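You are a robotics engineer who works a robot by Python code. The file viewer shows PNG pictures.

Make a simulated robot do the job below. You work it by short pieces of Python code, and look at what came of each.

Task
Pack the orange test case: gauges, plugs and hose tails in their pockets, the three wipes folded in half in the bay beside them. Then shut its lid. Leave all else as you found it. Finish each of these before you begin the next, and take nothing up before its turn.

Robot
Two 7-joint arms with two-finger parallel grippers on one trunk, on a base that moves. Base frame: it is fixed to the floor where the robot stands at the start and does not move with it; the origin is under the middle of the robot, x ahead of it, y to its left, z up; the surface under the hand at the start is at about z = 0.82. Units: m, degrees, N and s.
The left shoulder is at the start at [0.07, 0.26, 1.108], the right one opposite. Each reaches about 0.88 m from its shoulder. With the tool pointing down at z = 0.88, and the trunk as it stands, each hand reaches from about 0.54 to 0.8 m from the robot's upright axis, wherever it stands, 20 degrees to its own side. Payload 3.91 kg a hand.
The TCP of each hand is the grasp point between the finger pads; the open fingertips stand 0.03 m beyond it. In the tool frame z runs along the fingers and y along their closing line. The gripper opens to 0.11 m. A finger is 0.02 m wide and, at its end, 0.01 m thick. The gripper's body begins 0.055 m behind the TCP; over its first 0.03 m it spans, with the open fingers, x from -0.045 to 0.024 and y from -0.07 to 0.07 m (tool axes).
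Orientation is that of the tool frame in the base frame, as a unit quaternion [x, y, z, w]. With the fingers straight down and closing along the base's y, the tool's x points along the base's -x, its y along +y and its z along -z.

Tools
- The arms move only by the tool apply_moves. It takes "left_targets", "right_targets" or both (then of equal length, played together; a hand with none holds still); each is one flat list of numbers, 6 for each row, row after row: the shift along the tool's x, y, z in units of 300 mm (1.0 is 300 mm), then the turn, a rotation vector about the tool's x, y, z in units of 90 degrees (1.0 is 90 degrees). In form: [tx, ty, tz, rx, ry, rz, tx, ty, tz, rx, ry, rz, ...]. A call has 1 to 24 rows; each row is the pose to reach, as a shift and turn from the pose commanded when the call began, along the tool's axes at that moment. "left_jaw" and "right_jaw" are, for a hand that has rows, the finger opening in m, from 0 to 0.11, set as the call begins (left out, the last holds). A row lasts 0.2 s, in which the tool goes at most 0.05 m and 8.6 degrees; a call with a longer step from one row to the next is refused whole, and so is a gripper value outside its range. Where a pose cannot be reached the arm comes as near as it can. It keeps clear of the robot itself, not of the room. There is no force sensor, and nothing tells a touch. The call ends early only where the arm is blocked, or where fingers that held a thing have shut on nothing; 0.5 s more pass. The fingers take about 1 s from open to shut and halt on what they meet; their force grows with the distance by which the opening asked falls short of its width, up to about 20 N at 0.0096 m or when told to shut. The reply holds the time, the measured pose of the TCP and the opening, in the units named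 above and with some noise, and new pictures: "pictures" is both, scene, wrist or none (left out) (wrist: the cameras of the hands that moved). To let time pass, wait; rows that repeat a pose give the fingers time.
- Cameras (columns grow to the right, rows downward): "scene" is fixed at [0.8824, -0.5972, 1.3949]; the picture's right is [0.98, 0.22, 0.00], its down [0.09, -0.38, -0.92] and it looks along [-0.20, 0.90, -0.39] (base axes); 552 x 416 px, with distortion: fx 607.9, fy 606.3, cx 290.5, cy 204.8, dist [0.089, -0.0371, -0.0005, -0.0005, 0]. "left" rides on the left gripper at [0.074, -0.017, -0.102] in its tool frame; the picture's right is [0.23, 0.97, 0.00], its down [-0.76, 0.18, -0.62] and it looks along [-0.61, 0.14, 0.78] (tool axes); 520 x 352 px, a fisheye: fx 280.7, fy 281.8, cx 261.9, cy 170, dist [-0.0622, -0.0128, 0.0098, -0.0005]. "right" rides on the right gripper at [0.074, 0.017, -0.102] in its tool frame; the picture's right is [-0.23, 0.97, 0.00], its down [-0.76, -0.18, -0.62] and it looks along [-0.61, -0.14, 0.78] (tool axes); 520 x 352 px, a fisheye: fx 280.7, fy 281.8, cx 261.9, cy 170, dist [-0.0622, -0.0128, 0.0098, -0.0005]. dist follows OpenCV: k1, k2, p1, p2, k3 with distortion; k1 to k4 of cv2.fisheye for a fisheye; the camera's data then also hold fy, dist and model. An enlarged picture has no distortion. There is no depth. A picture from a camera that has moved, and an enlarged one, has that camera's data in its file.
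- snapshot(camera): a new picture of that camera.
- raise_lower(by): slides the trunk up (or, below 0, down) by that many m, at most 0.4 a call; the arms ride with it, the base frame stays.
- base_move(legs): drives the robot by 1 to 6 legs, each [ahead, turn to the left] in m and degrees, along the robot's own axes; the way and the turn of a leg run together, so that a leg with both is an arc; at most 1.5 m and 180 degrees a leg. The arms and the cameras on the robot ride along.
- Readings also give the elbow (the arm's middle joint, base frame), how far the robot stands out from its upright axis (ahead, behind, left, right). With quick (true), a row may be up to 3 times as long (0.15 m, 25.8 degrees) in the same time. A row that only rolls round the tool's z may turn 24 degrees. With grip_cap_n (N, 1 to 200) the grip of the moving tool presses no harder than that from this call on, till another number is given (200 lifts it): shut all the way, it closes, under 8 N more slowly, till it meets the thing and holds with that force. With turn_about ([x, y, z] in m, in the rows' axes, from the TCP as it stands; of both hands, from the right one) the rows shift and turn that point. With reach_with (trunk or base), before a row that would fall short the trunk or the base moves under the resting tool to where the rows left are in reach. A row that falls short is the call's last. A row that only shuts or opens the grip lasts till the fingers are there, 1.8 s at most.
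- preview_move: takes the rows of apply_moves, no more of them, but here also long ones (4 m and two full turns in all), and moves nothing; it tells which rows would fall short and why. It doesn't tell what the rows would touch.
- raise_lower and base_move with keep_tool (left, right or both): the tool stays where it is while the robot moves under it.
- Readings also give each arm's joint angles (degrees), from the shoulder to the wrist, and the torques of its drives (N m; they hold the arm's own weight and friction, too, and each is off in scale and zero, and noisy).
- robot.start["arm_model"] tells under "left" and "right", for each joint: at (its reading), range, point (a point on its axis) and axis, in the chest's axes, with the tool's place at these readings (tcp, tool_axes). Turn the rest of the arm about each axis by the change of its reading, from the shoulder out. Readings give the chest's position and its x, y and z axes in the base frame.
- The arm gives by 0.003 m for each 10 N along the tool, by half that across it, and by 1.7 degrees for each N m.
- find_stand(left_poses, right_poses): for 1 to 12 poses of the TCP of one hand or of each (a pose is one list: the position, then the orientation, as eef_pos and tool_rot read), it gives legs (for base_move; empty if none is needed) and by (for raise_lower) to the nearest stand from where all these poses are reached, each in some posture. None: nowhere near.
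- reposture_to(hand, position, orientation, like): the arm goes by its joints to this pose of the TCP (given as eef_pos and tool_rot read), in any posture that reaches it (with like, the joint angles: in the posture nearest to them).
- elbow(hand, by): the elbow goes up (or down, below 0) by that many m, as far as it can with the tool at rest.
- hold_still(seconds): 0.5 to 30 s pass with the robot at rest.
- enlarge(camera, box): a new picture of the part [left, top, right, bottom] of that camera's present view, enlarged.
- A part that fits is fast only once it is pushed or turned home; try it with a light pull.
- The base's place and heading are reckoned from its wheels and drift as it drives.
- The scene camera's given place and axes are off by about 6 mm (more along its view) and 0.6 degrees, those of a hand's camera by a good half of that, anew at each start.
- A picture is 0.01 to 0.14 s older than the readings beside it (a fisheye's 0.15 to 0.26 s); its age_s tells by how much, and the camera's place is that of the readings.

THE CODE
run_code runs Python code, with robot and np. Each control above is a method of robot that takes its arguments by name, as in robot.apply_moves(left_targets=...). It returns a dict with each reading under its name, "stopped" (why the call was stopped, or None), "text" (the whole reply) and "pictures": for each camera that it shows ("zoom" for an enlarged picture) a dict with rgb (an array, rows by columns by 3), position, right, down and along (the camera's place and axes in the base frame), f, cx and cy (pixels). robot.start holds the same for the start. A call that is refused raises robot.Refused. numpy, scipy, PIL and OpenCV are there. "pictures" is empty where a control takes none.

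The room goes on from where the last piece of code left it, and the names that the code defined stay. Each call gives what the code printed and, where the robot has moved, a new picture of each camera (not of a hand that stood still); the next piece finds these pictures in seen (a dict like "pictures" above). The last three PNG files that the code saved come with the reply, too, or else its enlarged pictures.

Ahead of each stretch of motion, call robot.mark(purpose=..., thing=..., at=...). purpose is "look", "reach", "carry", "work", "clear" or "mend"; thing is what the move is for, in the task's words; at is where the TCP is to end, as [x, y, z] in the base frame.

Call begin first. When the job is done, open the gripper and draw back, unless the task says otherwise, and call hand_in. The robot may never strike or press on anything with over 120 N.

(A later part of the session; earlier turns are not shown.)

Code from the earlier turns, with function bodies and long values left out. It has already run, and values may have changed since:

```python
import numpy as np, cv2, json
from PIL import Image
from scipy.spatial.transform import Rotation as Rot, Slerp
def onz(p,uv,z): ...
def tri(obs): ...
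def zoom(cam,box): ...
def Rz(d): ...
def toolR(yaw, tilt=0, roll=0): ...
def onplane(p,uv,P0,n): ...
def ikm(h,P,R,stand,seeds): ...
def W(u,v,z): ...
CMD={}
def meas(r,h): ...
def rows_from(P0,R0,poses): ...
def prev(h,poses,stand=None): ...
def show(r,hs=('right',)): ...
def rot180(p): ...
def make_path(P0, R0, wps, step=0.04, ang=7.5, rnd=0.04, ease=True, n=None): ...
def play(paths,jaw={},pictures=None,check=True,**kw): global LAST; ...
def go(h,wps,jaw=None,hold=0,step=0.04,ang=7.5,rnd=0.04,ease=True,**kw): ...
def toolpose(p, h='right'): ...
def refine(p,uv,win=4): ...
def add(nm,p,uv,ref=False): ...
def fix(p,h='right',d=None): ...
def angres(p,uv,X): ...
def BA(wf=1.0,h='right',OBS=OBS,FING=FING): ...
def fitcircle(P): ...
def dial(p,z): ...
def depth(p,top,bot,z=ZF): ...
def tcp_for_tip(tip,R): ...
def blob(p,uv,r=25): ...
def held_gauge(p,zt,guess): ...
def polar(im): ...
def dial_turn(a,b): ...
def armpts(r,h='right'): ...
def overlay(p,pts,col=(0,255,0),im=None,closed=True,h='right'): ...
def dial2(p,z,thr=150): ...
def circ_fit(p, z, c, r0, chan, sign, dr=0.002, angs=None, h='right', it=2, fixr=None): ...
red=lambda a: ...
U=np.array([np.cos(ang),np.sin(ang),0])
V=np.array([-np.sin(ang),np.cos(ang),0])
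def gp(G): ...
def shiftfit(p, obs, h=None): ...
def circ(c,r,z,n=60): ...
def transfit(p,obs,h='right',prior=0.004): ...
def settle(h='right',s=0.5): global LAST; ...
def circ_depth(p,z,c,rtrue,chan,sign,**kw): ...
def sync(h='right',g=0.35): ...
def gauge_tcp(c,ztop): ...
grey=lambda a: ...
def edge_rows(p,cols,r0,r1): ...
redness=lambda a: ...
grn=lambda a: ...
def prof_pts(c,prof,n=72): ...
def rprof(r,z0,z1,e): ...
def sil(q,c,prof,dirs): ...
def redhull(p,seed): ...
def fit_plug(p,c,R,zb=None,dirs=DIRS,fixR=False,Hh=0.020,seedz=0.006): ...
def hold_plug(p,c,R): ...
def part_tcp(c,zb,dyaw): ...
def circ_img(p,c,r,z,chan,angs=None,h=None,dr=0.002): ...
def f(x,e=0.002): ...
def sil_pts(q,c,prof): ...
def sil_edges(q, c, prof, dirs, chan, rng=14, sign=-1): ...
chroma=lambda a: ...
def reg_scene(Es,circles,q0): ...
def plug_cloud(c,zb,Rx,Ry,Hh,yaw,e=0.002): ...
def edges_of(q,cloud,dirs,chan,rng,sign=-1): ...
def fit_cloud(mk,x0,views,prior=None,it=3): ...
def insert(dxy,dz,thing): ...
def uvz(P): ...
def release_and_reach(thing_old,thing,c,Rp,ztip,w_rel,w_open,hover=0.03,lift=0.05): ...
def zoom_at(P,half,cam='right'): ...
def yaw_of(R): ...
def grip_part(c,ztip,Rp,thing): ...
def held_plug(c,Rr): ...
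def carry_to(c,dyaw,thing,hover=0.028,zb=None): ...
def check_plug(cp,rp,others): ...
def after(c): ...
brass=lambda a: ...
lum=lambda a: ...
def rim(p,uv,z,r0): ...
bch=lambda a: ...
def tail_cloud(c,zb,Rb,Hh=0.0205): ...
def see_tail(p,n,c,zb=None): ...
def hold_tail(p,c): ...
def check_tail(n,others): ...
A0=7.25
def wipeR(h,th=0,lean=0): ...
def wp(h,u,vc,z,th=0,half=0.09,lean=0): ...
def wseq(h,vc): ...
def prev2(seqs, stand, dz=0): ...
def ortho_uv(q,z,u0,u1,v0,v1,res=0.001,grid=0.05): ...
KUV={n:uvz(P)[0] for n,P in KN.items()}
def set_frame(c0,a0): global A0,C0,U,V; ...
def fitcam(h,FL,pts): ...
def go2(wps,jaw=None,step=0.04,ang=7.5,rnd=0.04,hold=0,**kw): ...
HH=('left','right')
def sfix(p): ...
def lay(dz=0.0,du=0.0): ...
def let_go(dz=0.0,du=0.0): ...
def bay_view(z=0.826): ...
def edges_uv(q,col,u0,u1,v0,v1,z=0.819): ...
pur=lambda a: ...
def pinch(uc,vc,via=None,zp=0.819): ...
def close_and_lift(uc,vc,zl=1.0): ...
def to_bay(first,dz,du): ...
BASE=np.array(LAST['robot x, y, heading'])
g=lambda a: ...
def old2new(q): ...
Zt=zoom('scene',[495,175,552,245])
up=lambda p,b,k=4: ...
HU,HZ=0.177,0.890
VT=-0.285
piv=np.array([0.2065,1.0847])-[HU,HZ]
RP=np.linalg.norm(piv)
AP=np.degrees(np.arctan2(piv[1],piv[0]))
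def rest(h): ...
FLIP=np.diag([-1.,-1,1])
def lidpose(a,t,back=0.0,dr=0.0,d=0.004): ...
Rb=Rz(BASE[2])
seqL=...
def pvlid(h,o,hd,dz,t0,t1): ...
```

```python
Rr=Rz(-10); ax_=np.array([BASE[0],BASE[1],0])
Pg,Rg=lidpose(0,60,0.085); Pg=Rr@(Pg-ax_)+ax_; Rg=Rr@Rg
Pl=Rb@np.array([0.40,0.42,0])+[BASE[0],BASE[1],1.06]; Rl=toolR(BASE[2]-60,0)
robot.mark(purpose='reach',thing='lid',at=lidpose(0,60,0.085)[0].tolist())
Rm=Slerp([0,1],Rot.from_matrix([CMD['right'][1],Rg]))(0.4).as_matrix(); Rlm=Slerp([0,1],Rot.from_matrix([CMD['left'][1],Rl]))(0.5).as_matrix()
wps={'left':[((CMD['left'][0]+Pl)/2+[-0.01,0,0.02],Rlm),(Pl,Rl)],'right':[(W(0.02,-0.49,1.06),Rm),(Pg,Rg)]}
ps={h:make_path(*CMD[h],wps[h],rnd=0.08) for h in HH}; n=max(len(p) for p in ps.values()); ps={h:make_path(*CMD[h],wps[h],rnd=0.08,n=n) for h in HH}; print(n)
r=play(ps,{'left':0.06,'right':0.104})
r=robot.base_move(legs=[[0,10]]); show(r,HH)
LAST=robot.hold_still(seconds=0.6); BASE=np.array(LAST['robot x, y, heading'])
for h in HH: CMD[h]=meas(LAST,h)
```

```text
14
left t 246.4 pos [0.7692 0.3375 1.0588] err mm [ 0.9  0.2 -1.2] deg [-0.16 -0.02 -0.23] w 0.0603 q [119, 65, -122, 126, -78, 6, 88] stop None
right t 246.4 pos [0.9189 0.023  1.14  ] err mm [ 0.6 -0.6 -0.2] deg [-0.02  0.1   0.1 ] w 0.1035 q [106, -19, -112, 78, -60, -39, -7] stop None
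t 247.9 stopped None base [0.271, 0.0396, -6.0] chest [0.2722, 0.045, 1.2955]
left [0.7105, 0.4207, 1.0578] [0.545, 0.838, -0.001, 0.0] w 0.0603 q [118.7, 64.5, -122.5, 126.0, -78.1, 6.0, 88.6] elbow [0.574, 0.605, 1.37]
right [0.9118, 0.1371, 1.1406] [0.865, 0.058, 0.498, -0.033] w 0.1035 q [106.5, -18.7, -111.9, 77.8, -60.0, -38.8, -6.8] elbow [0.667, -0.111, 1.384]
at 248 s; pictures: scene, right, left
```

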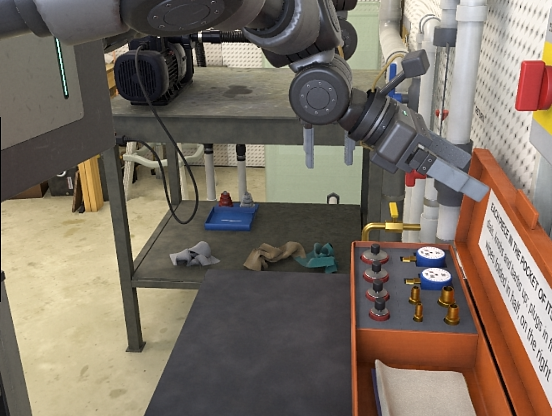

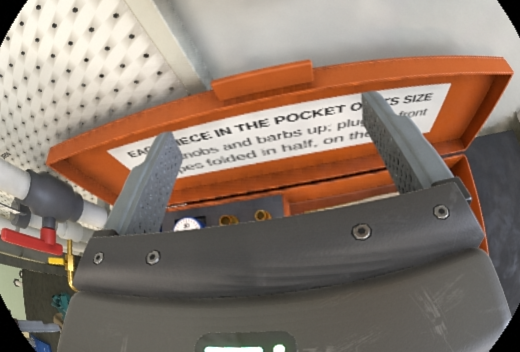

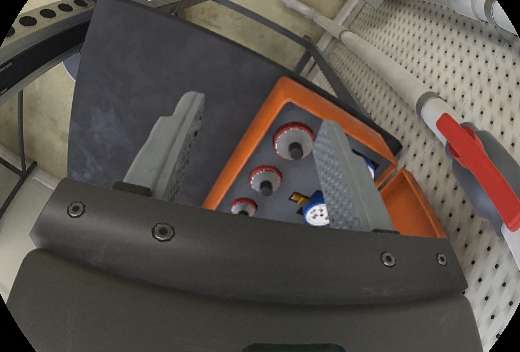

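```python
Zi=zoom('scene',[345,235,495,416]); Image.fromarray(Zi['rgb']).save('a.png')
T1_=zoom('right',[195,40,335,125]); T2_=zoom('right',[155,180,305,235]); T3_=zoom('right',[400,40,520,180])
Image.fromarray(np.hstack([T1_['rgb'],T2_['rgb']])).save('b.png'); Image.fromarray(T3_['rgb']).save('c.png')
```

```text
at 248 s; pictures: a.png, b.png, c.png
```

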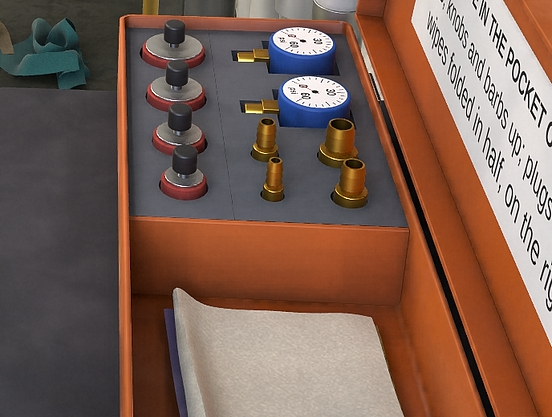

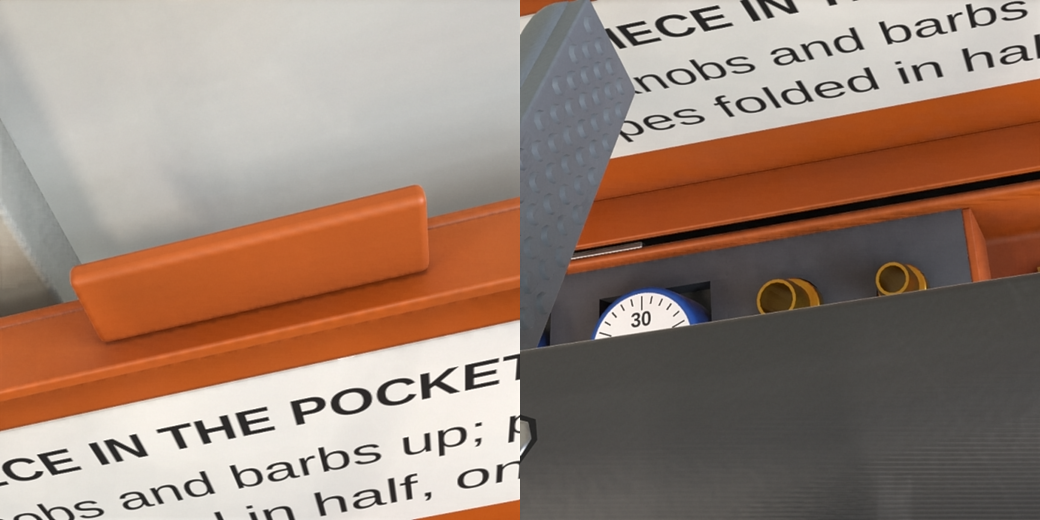

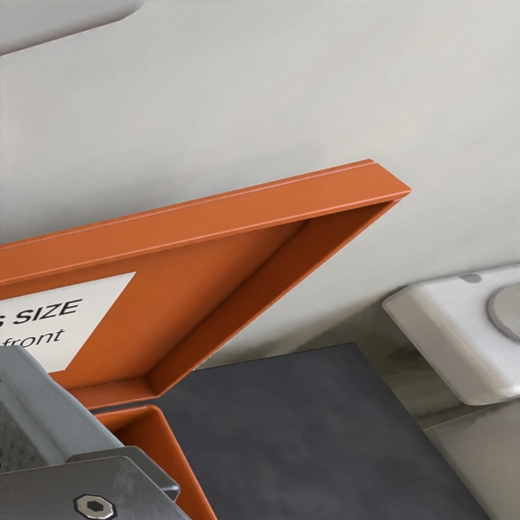

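```python
for n,uv in dict(T4=(257,296),T3=(372.5,277)).items(): print(n,uvz(onz(fix(T2_),[uv],0.9045)),KUV[n])
print('foam corner',uvz(onz(fix(T2_),[(442,210)],0.8785)),'G2 pocket corner',uvz(onz(fix(T2_),[(191,281),(79,300)],0.8785)),KUV['G2'][:2]+[0.0265,-0.0265])
for nm,a_,b_ in [('tip right',(424,193),(350,232)),('tip left',(71,275),(241,87)),('base right',(429,270),(315,318)),('base left',(103,342),(222,172))]:
    X_,e=tri([(fix(T1_),a_),(sfix(Zt),b_)]); print(nm,uvz(X_),e)
for z in (1.069,1.072,1.075): print(z,uvz(onz(fix(T1_),[(429,270),(103,342),(0,397),(519,279)],z)).tolist(),uvz(onz(fix(T3_),[(411,191),(372,159)],z)).tolist())
print('lid low edge',uvz(onz(fix(T2_),[(200,229),(500,176)],0.895)),'case rim back',uvz(onz(fix(T2_),[(200,238),(500,187)],0.888)))
```

```text
T4 [[ 0.1394 -0.19    0.9045]] [ 0.1397 -0.189   0.9045]
T3 [[ 0.1398 -0.2375  0.9045]] [ 0.1399 -0.2372  0.9045]
foam corner [[ 0.1696 -0.2659  0.8785]] G2 pocket corner [[ 0.1562 -0.1521  0.8785]
 [ 0.1556 -0.0991  0.8785]] [ 0.1579 -0.1528]
tip right [[ 0.2064 -0.3232  1.0898]] [0.0003, 0.0003]
tip left [[ 0.2053 -0.2436  1.0893]] [0.0012, 0.0012]
base right [[ 0.2018 -0.323   1.0705]] [0.0005, 0.0005]
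base left [[ 0.2031 -0.2431  1.0682]] [0.0003, 0.0003]
1.069 [[0.2025, -0.3229, 1.069], [0.2025, -0.243, 1.069], [0.1931, -0.2158, 1.069], [0.1947, -0.3419, 1.069]] [[0.1959, -0.5652, 1.069], [0.2179, -0.5627, 1.069]]
1.072 [[0.2002, -0.3226, 1.072], [0.2002, -0.244, 1.072], [0.1909, -0.2172, 1.072], [0.1925, -0.3412, 1.072]] [[0.1937, -0.5608, 1.072], [0.2154, -0.5584, 1.072]]
1.075 [[0.1979, -0.3222, 1.075], [0.1979, -0.2449, 1.075], [0.1888, -0.2186, 1.075], [0.1903, -0.3405, 1.075]] [[0.1915, -0.5564, 1.075], [0.2128, -0.5541, 1.075]]
lid low edge [[ 0.1739 -0.1636  0.895 ]
 [ 0.1751 -0.2928  0.895 ]] case rim back [[ 0.172  -0.1607  0.888 ]
 [ 0.1726 -0.2919  0.888 ]]
at 248 s; pictures: none, as the robot has not moved
```

```python
HU,HZ=0.1764,0.892; VT=-0.2832
piv=np.array([0.206,1.0855])-[HU,HZ]; RP=np.linalg.norm(piv); AP=np.degrees(np.arctan2(piv[1],piv[0])); print(RP,AP)
sync('right')
arc=[lidpose(a,60-15*a/96) for a in np.linspace(0,96,13)]; print(prev('right',arc)['text'])
robot.mark(purpose='reach',thing='lid',at=lidpose(0,60)[0].tolist())
r=go('right',[lidpose(0,60)],step=0.025)
LAST=robot.hold_still(seconds=0.5)
Z1=zoom('right',[130,70,410,220]); Z2=zoom('scene',[470,160,552,250]); Image.fromarray(np.hstack([Z1['rgb'][:417],Z2['rgb']])).save('a.png')
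```

```text
0.1957508876097372 81.30279516326199
every row is in reach
right t 250.1 pos [0.9845 0.1485 1.0991] err mm [0.6 0.4 0.6] deg [0.04 0.14 0.07] w 0.1035 q [94, -21, -110, 55, -45, -37, -33] stop None
at 251 s; pictures: scene, right, a.png
```

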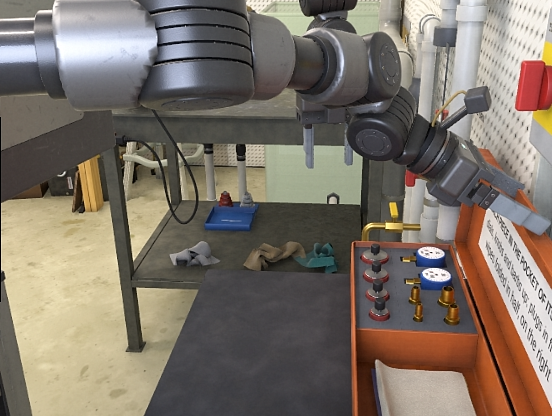

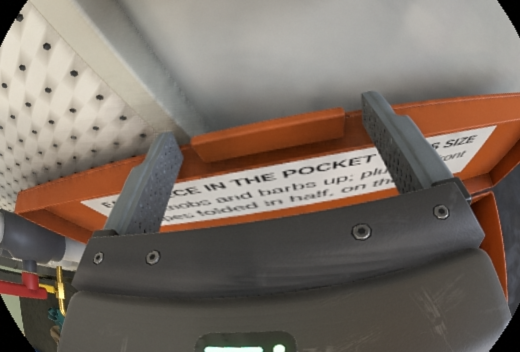

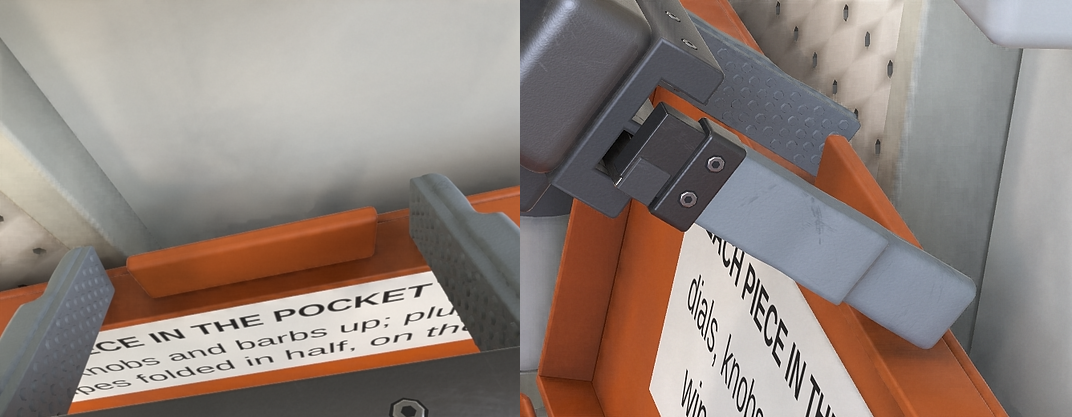

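```python
robot.mark(purpose='work',thing='lid',at=lidpose(96,45)[0].tolist())
r=play({'right':[CMD['right']]},{'right':0.0}); print(r['right_joint torques'])
assert 0.072<r['right_width']<0.083
tl=lambda a:60-15*a/96
def lid_err(r,a):
    e=np.array(r['right_eef_pos'])-CMD['right'][0]; an=np.radians(AP+a); rad=U*np.cos(an)+[0,0,np.sin(an)]; tan=-U*np.sin(an)+[0,0,np.cos(an)]
    print('radial %.1f tangential %.1f side %.1f mm'%(e@rad*1000,e@tan*1000,e@V*1000),r['right_joint torques'])
r=play({'right':[lidpose(a,tl(a)) for a in (2,6,11,17,23,29,35,40,43)]}); lid_err(r,43)
LAST=robot.hold_still(seconds=0.5)
Z1=zoom('right',[130,70,410,220]); Z2=zoom('scene',[380,160,552,330]); Image.fromarray(np.hstack([Z1['rgb'][:417],Z2['rgb']])).save('a.png')
```

```text
right t 251.6 pos [0.9851 0.1481 1.0999] err mm [1.2 0.  1.4] deg [-0.05 -0.02  0.01] w 0.08 q [95, -21, -110, 55, -45, -37, -33] stop None
[29.73, 1.48, 6.06, -1.17, 0.87, -0.34, -0.21]
right t 254.0 pos [0.8484 0.1291 1.0695] err mm [ 1.6 -0.6  0.3] deg [-0.   -0.11  0.06] w 0.08 q [92, -16, -101, 85, -76, -50, -3] stop None
radial -0.6 tangential -1.4 side -0.8 mm [27.57, 1.36, 8.57, 1.46, 0.86, -1.18, -0.51]
at 254 s; pictures: scene, right, a.png
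```

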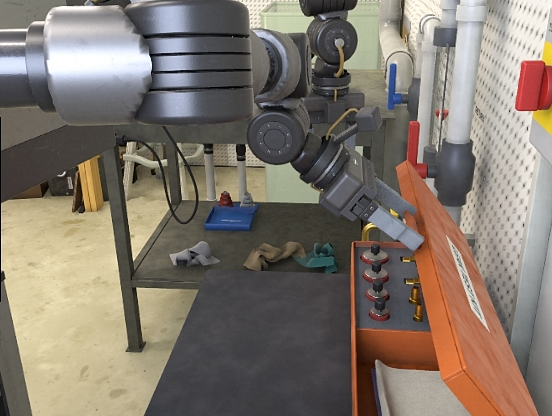

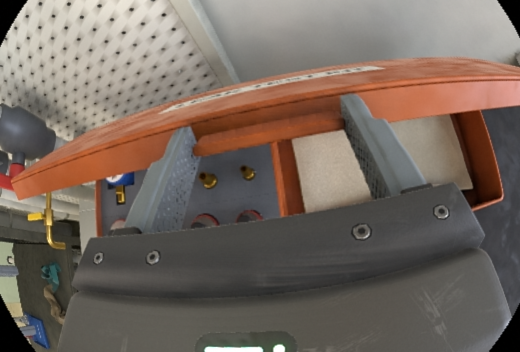

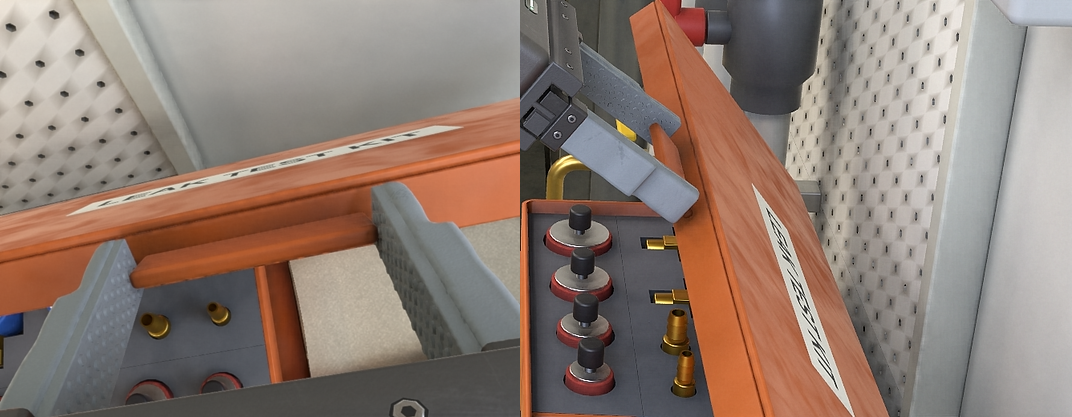

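```python
def tab_in_tool(Z,pts):
    P,R=toolpose(Z)
    for uv,s in pts:
        X_=onplane(fix(Z),[uv],P+R[:,1]*0.04*s,R[:,1])[0]; print((R.T@(X_-P)*1000).round(1))
tab_in_tool(Z1,[((133,283),-1),((140,258),-1),((376,242),1),((370,212),1)])
r=play({'right':[lidpose(a,tl(a)) for a in (46,51,57,63,69,75,80,85,89,92)]}); lid_err(r,92)
LAST=robot.hold_still(seconds=0.5)
Z1=zoom('right',[130,70,410,220]); Z2=zoom('scene',[300,220,480,400]); Image.fromarray(np.hstack([Z1['rgb'][:417],Z2['rgb']])).save('a.png')
```

```text
[ -2.2 -40.   21.5]
[ -1.4 -40.   35.7]
[-7.  40.  25.6]
[ 0.1 40.  32.7]
right t 256.9 pos [0.7666 0.1179 0.9324] err mm [ 0.9 -0.9 -0.6] deg [-0.12 -0.52  0.13] w 0.08 q [82, -21, -116, 89, -74, -52, 10] stop None
radial -0.8 tangential 0.5 side -1.0 mm [24.88, -2.73, 7.74, 1.13, 0.38, -1.07, -0.28]
at 257 s; pictures: scene, right, a.png
```

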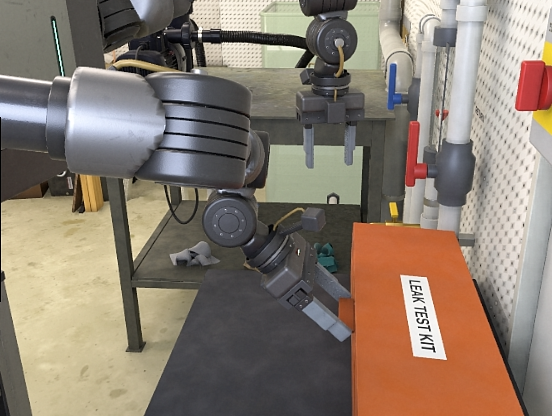

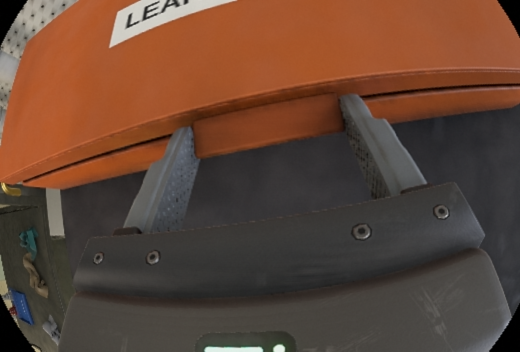

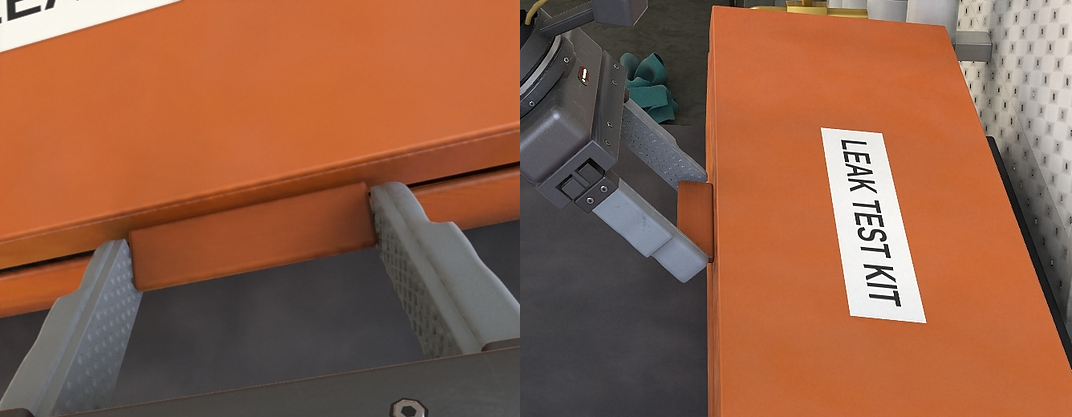

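```python
r=play({'right':[lidpose(a,tl(min(a,96))) for a in (93.5,95,96,97)]}); lid_err(r,97)
LAST=robot.hold_still(seconds=0.5); lid_err(LAST,97)
Z1=zoom('right',[130,70,410,220]); Z2=zoom('scene',[300,220,480,400]); Image.fromarray(np.hstack([Z1['rgb'][:417],Z2['rgb']])).save('a.png')
Z3=zoom('right',[10,120,130,200]); Z4=zoom('right',[390,55,510,135]); Image.fromarray(np.hstack([Z3['rgb'],Z4['rgb']])).save('b.png')
Z5=zoom('left',[220,50,420,220]); Image.fromarray(Z5['rgb']).save('c.png')
```

```text
right t 258.6 pos [0.7657 0.1177 0.9192] err mm [ 1. -1.  3.] deg [-0.08 -0.53  0.13] w 0.08 q [81, -21, -117, 87, -71, -53, 8] stop None
radial -0.8 tangential -3.0 side -1.1 mm [19.9, -2.72, 6.66, 2.14, 0.73, 0.44, 0.02]
radial -0.8 tangential -3.0 side -1.1 mm [20.15, -2.89, 6.44, 2.15, 0.58, 0.32, 0.1]
at 259 s; pictures: scene, right, a.png, b.png, c.png
```

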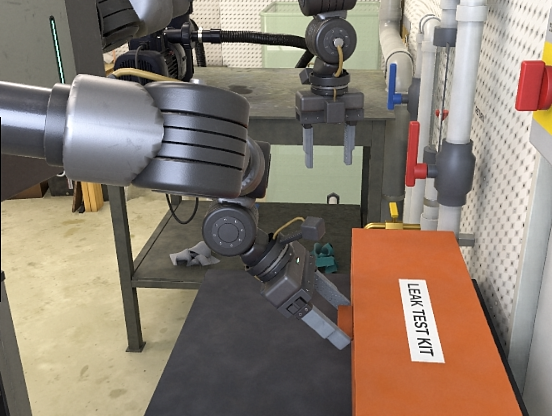

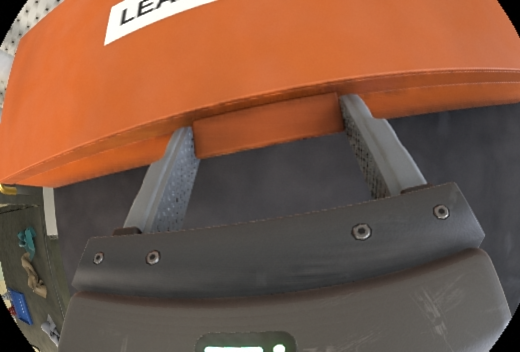

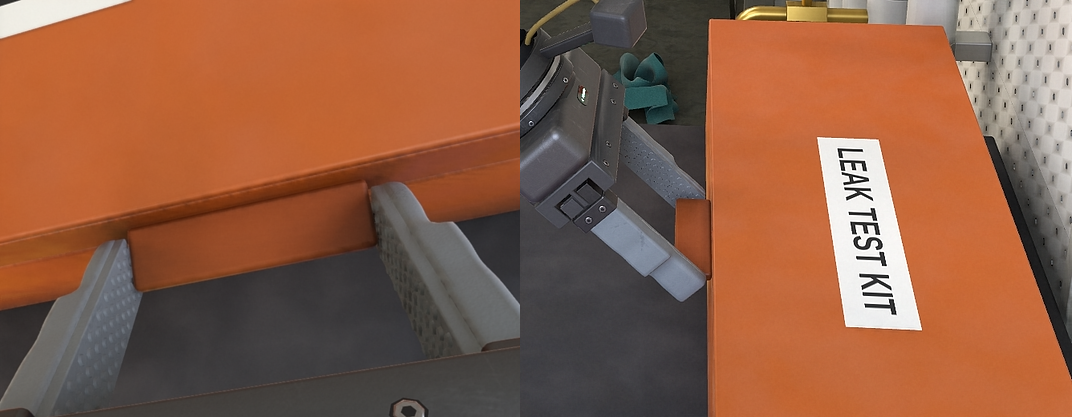

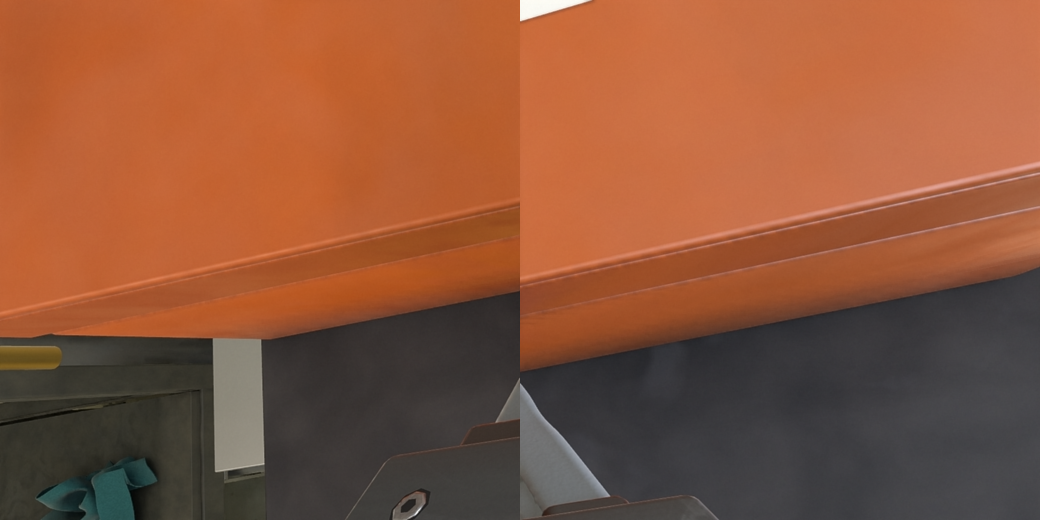

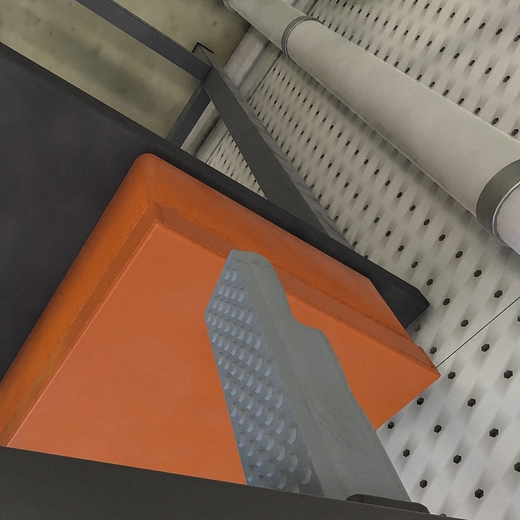

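```python
Pe,Re=lidpose(96.2,45)
robot.mark(purpose='clear',thing='lid',at=(Pe-Re[:,2]*0.05+[0,0,0.07]).tolist())
r=play({'right':[(Pe,Re)]},{'right':0.11})
r=go('right',[(Pe-Re[:,2]*0.035,Re),(Pe-Re[:,2]*0.06+[0,0,0.08],toolR(A0,38)@FLIP)],step=0.03)
LAST=robot.hold_still(seconds=1.5)
Z2=zoom('scene',[300,210,552,416]); Image.fromarray(Z2['rgb']).save('a.png')
Z5=zoom('left',[255,60,345,150]); Z6=zoom('right',[180,40,340,160]); Image.fromarray(np.hstack([Z5['rgb'],Z6['rgb']])).save('b.png')
Z7=zoom('scene',[380,40,552,200]); Image.fromarray(Z7['rgb']).save('c.png')
```

```text
right t 260.0 pos [0.7656 0.119  0.9194] err mm [0.8 0.3 0.5] deg [-0.12 -0.02  0.13] w 0.1099 q [81, -21, -117, 87, -72, -52, 8] stop None
right t 261.5 pos [0.723  0.113  1.0419] err mm [ 0.3 -0.   0.6] deg [-0.07 -0.15  0.34] w 0.1099 q [106, -23, -111, 106, -77, -28, 28] stop None
at 263 s; pictures: scene, right, a.png, b.png, c.png
```

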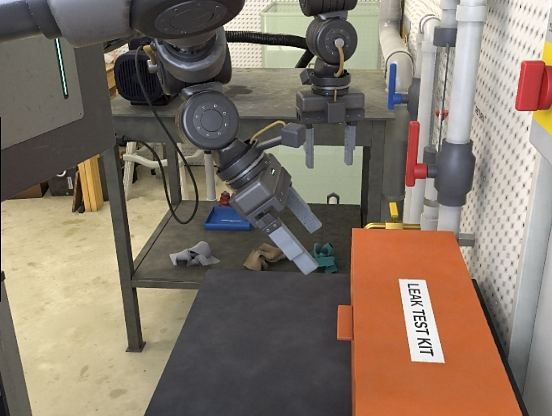

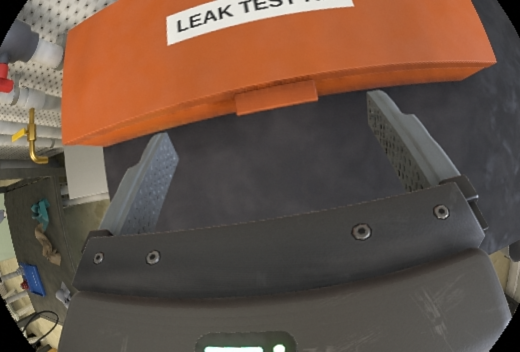

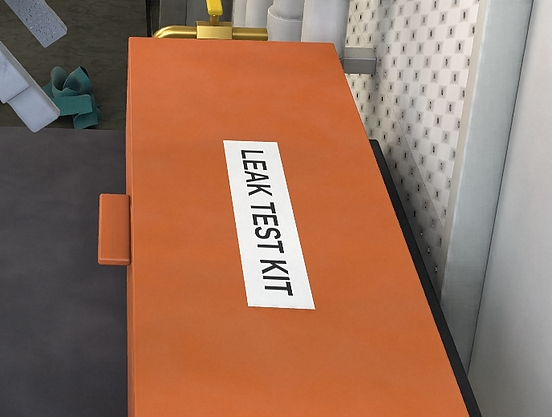

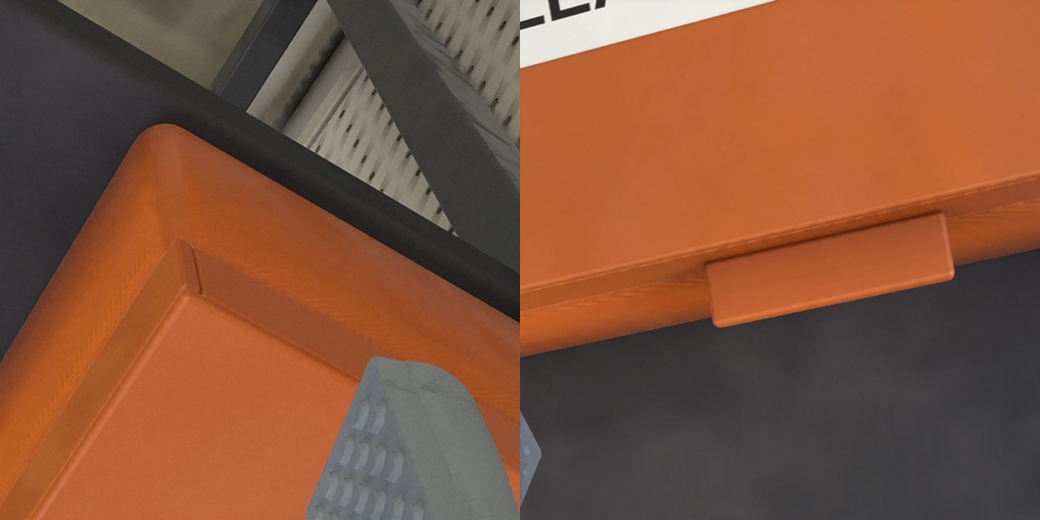

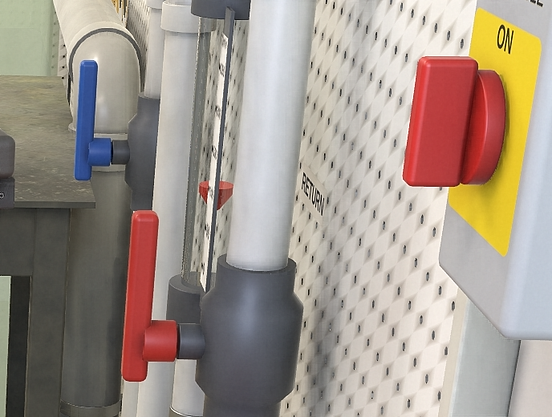

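Request:
hand_in()

```text
Handed in.
```

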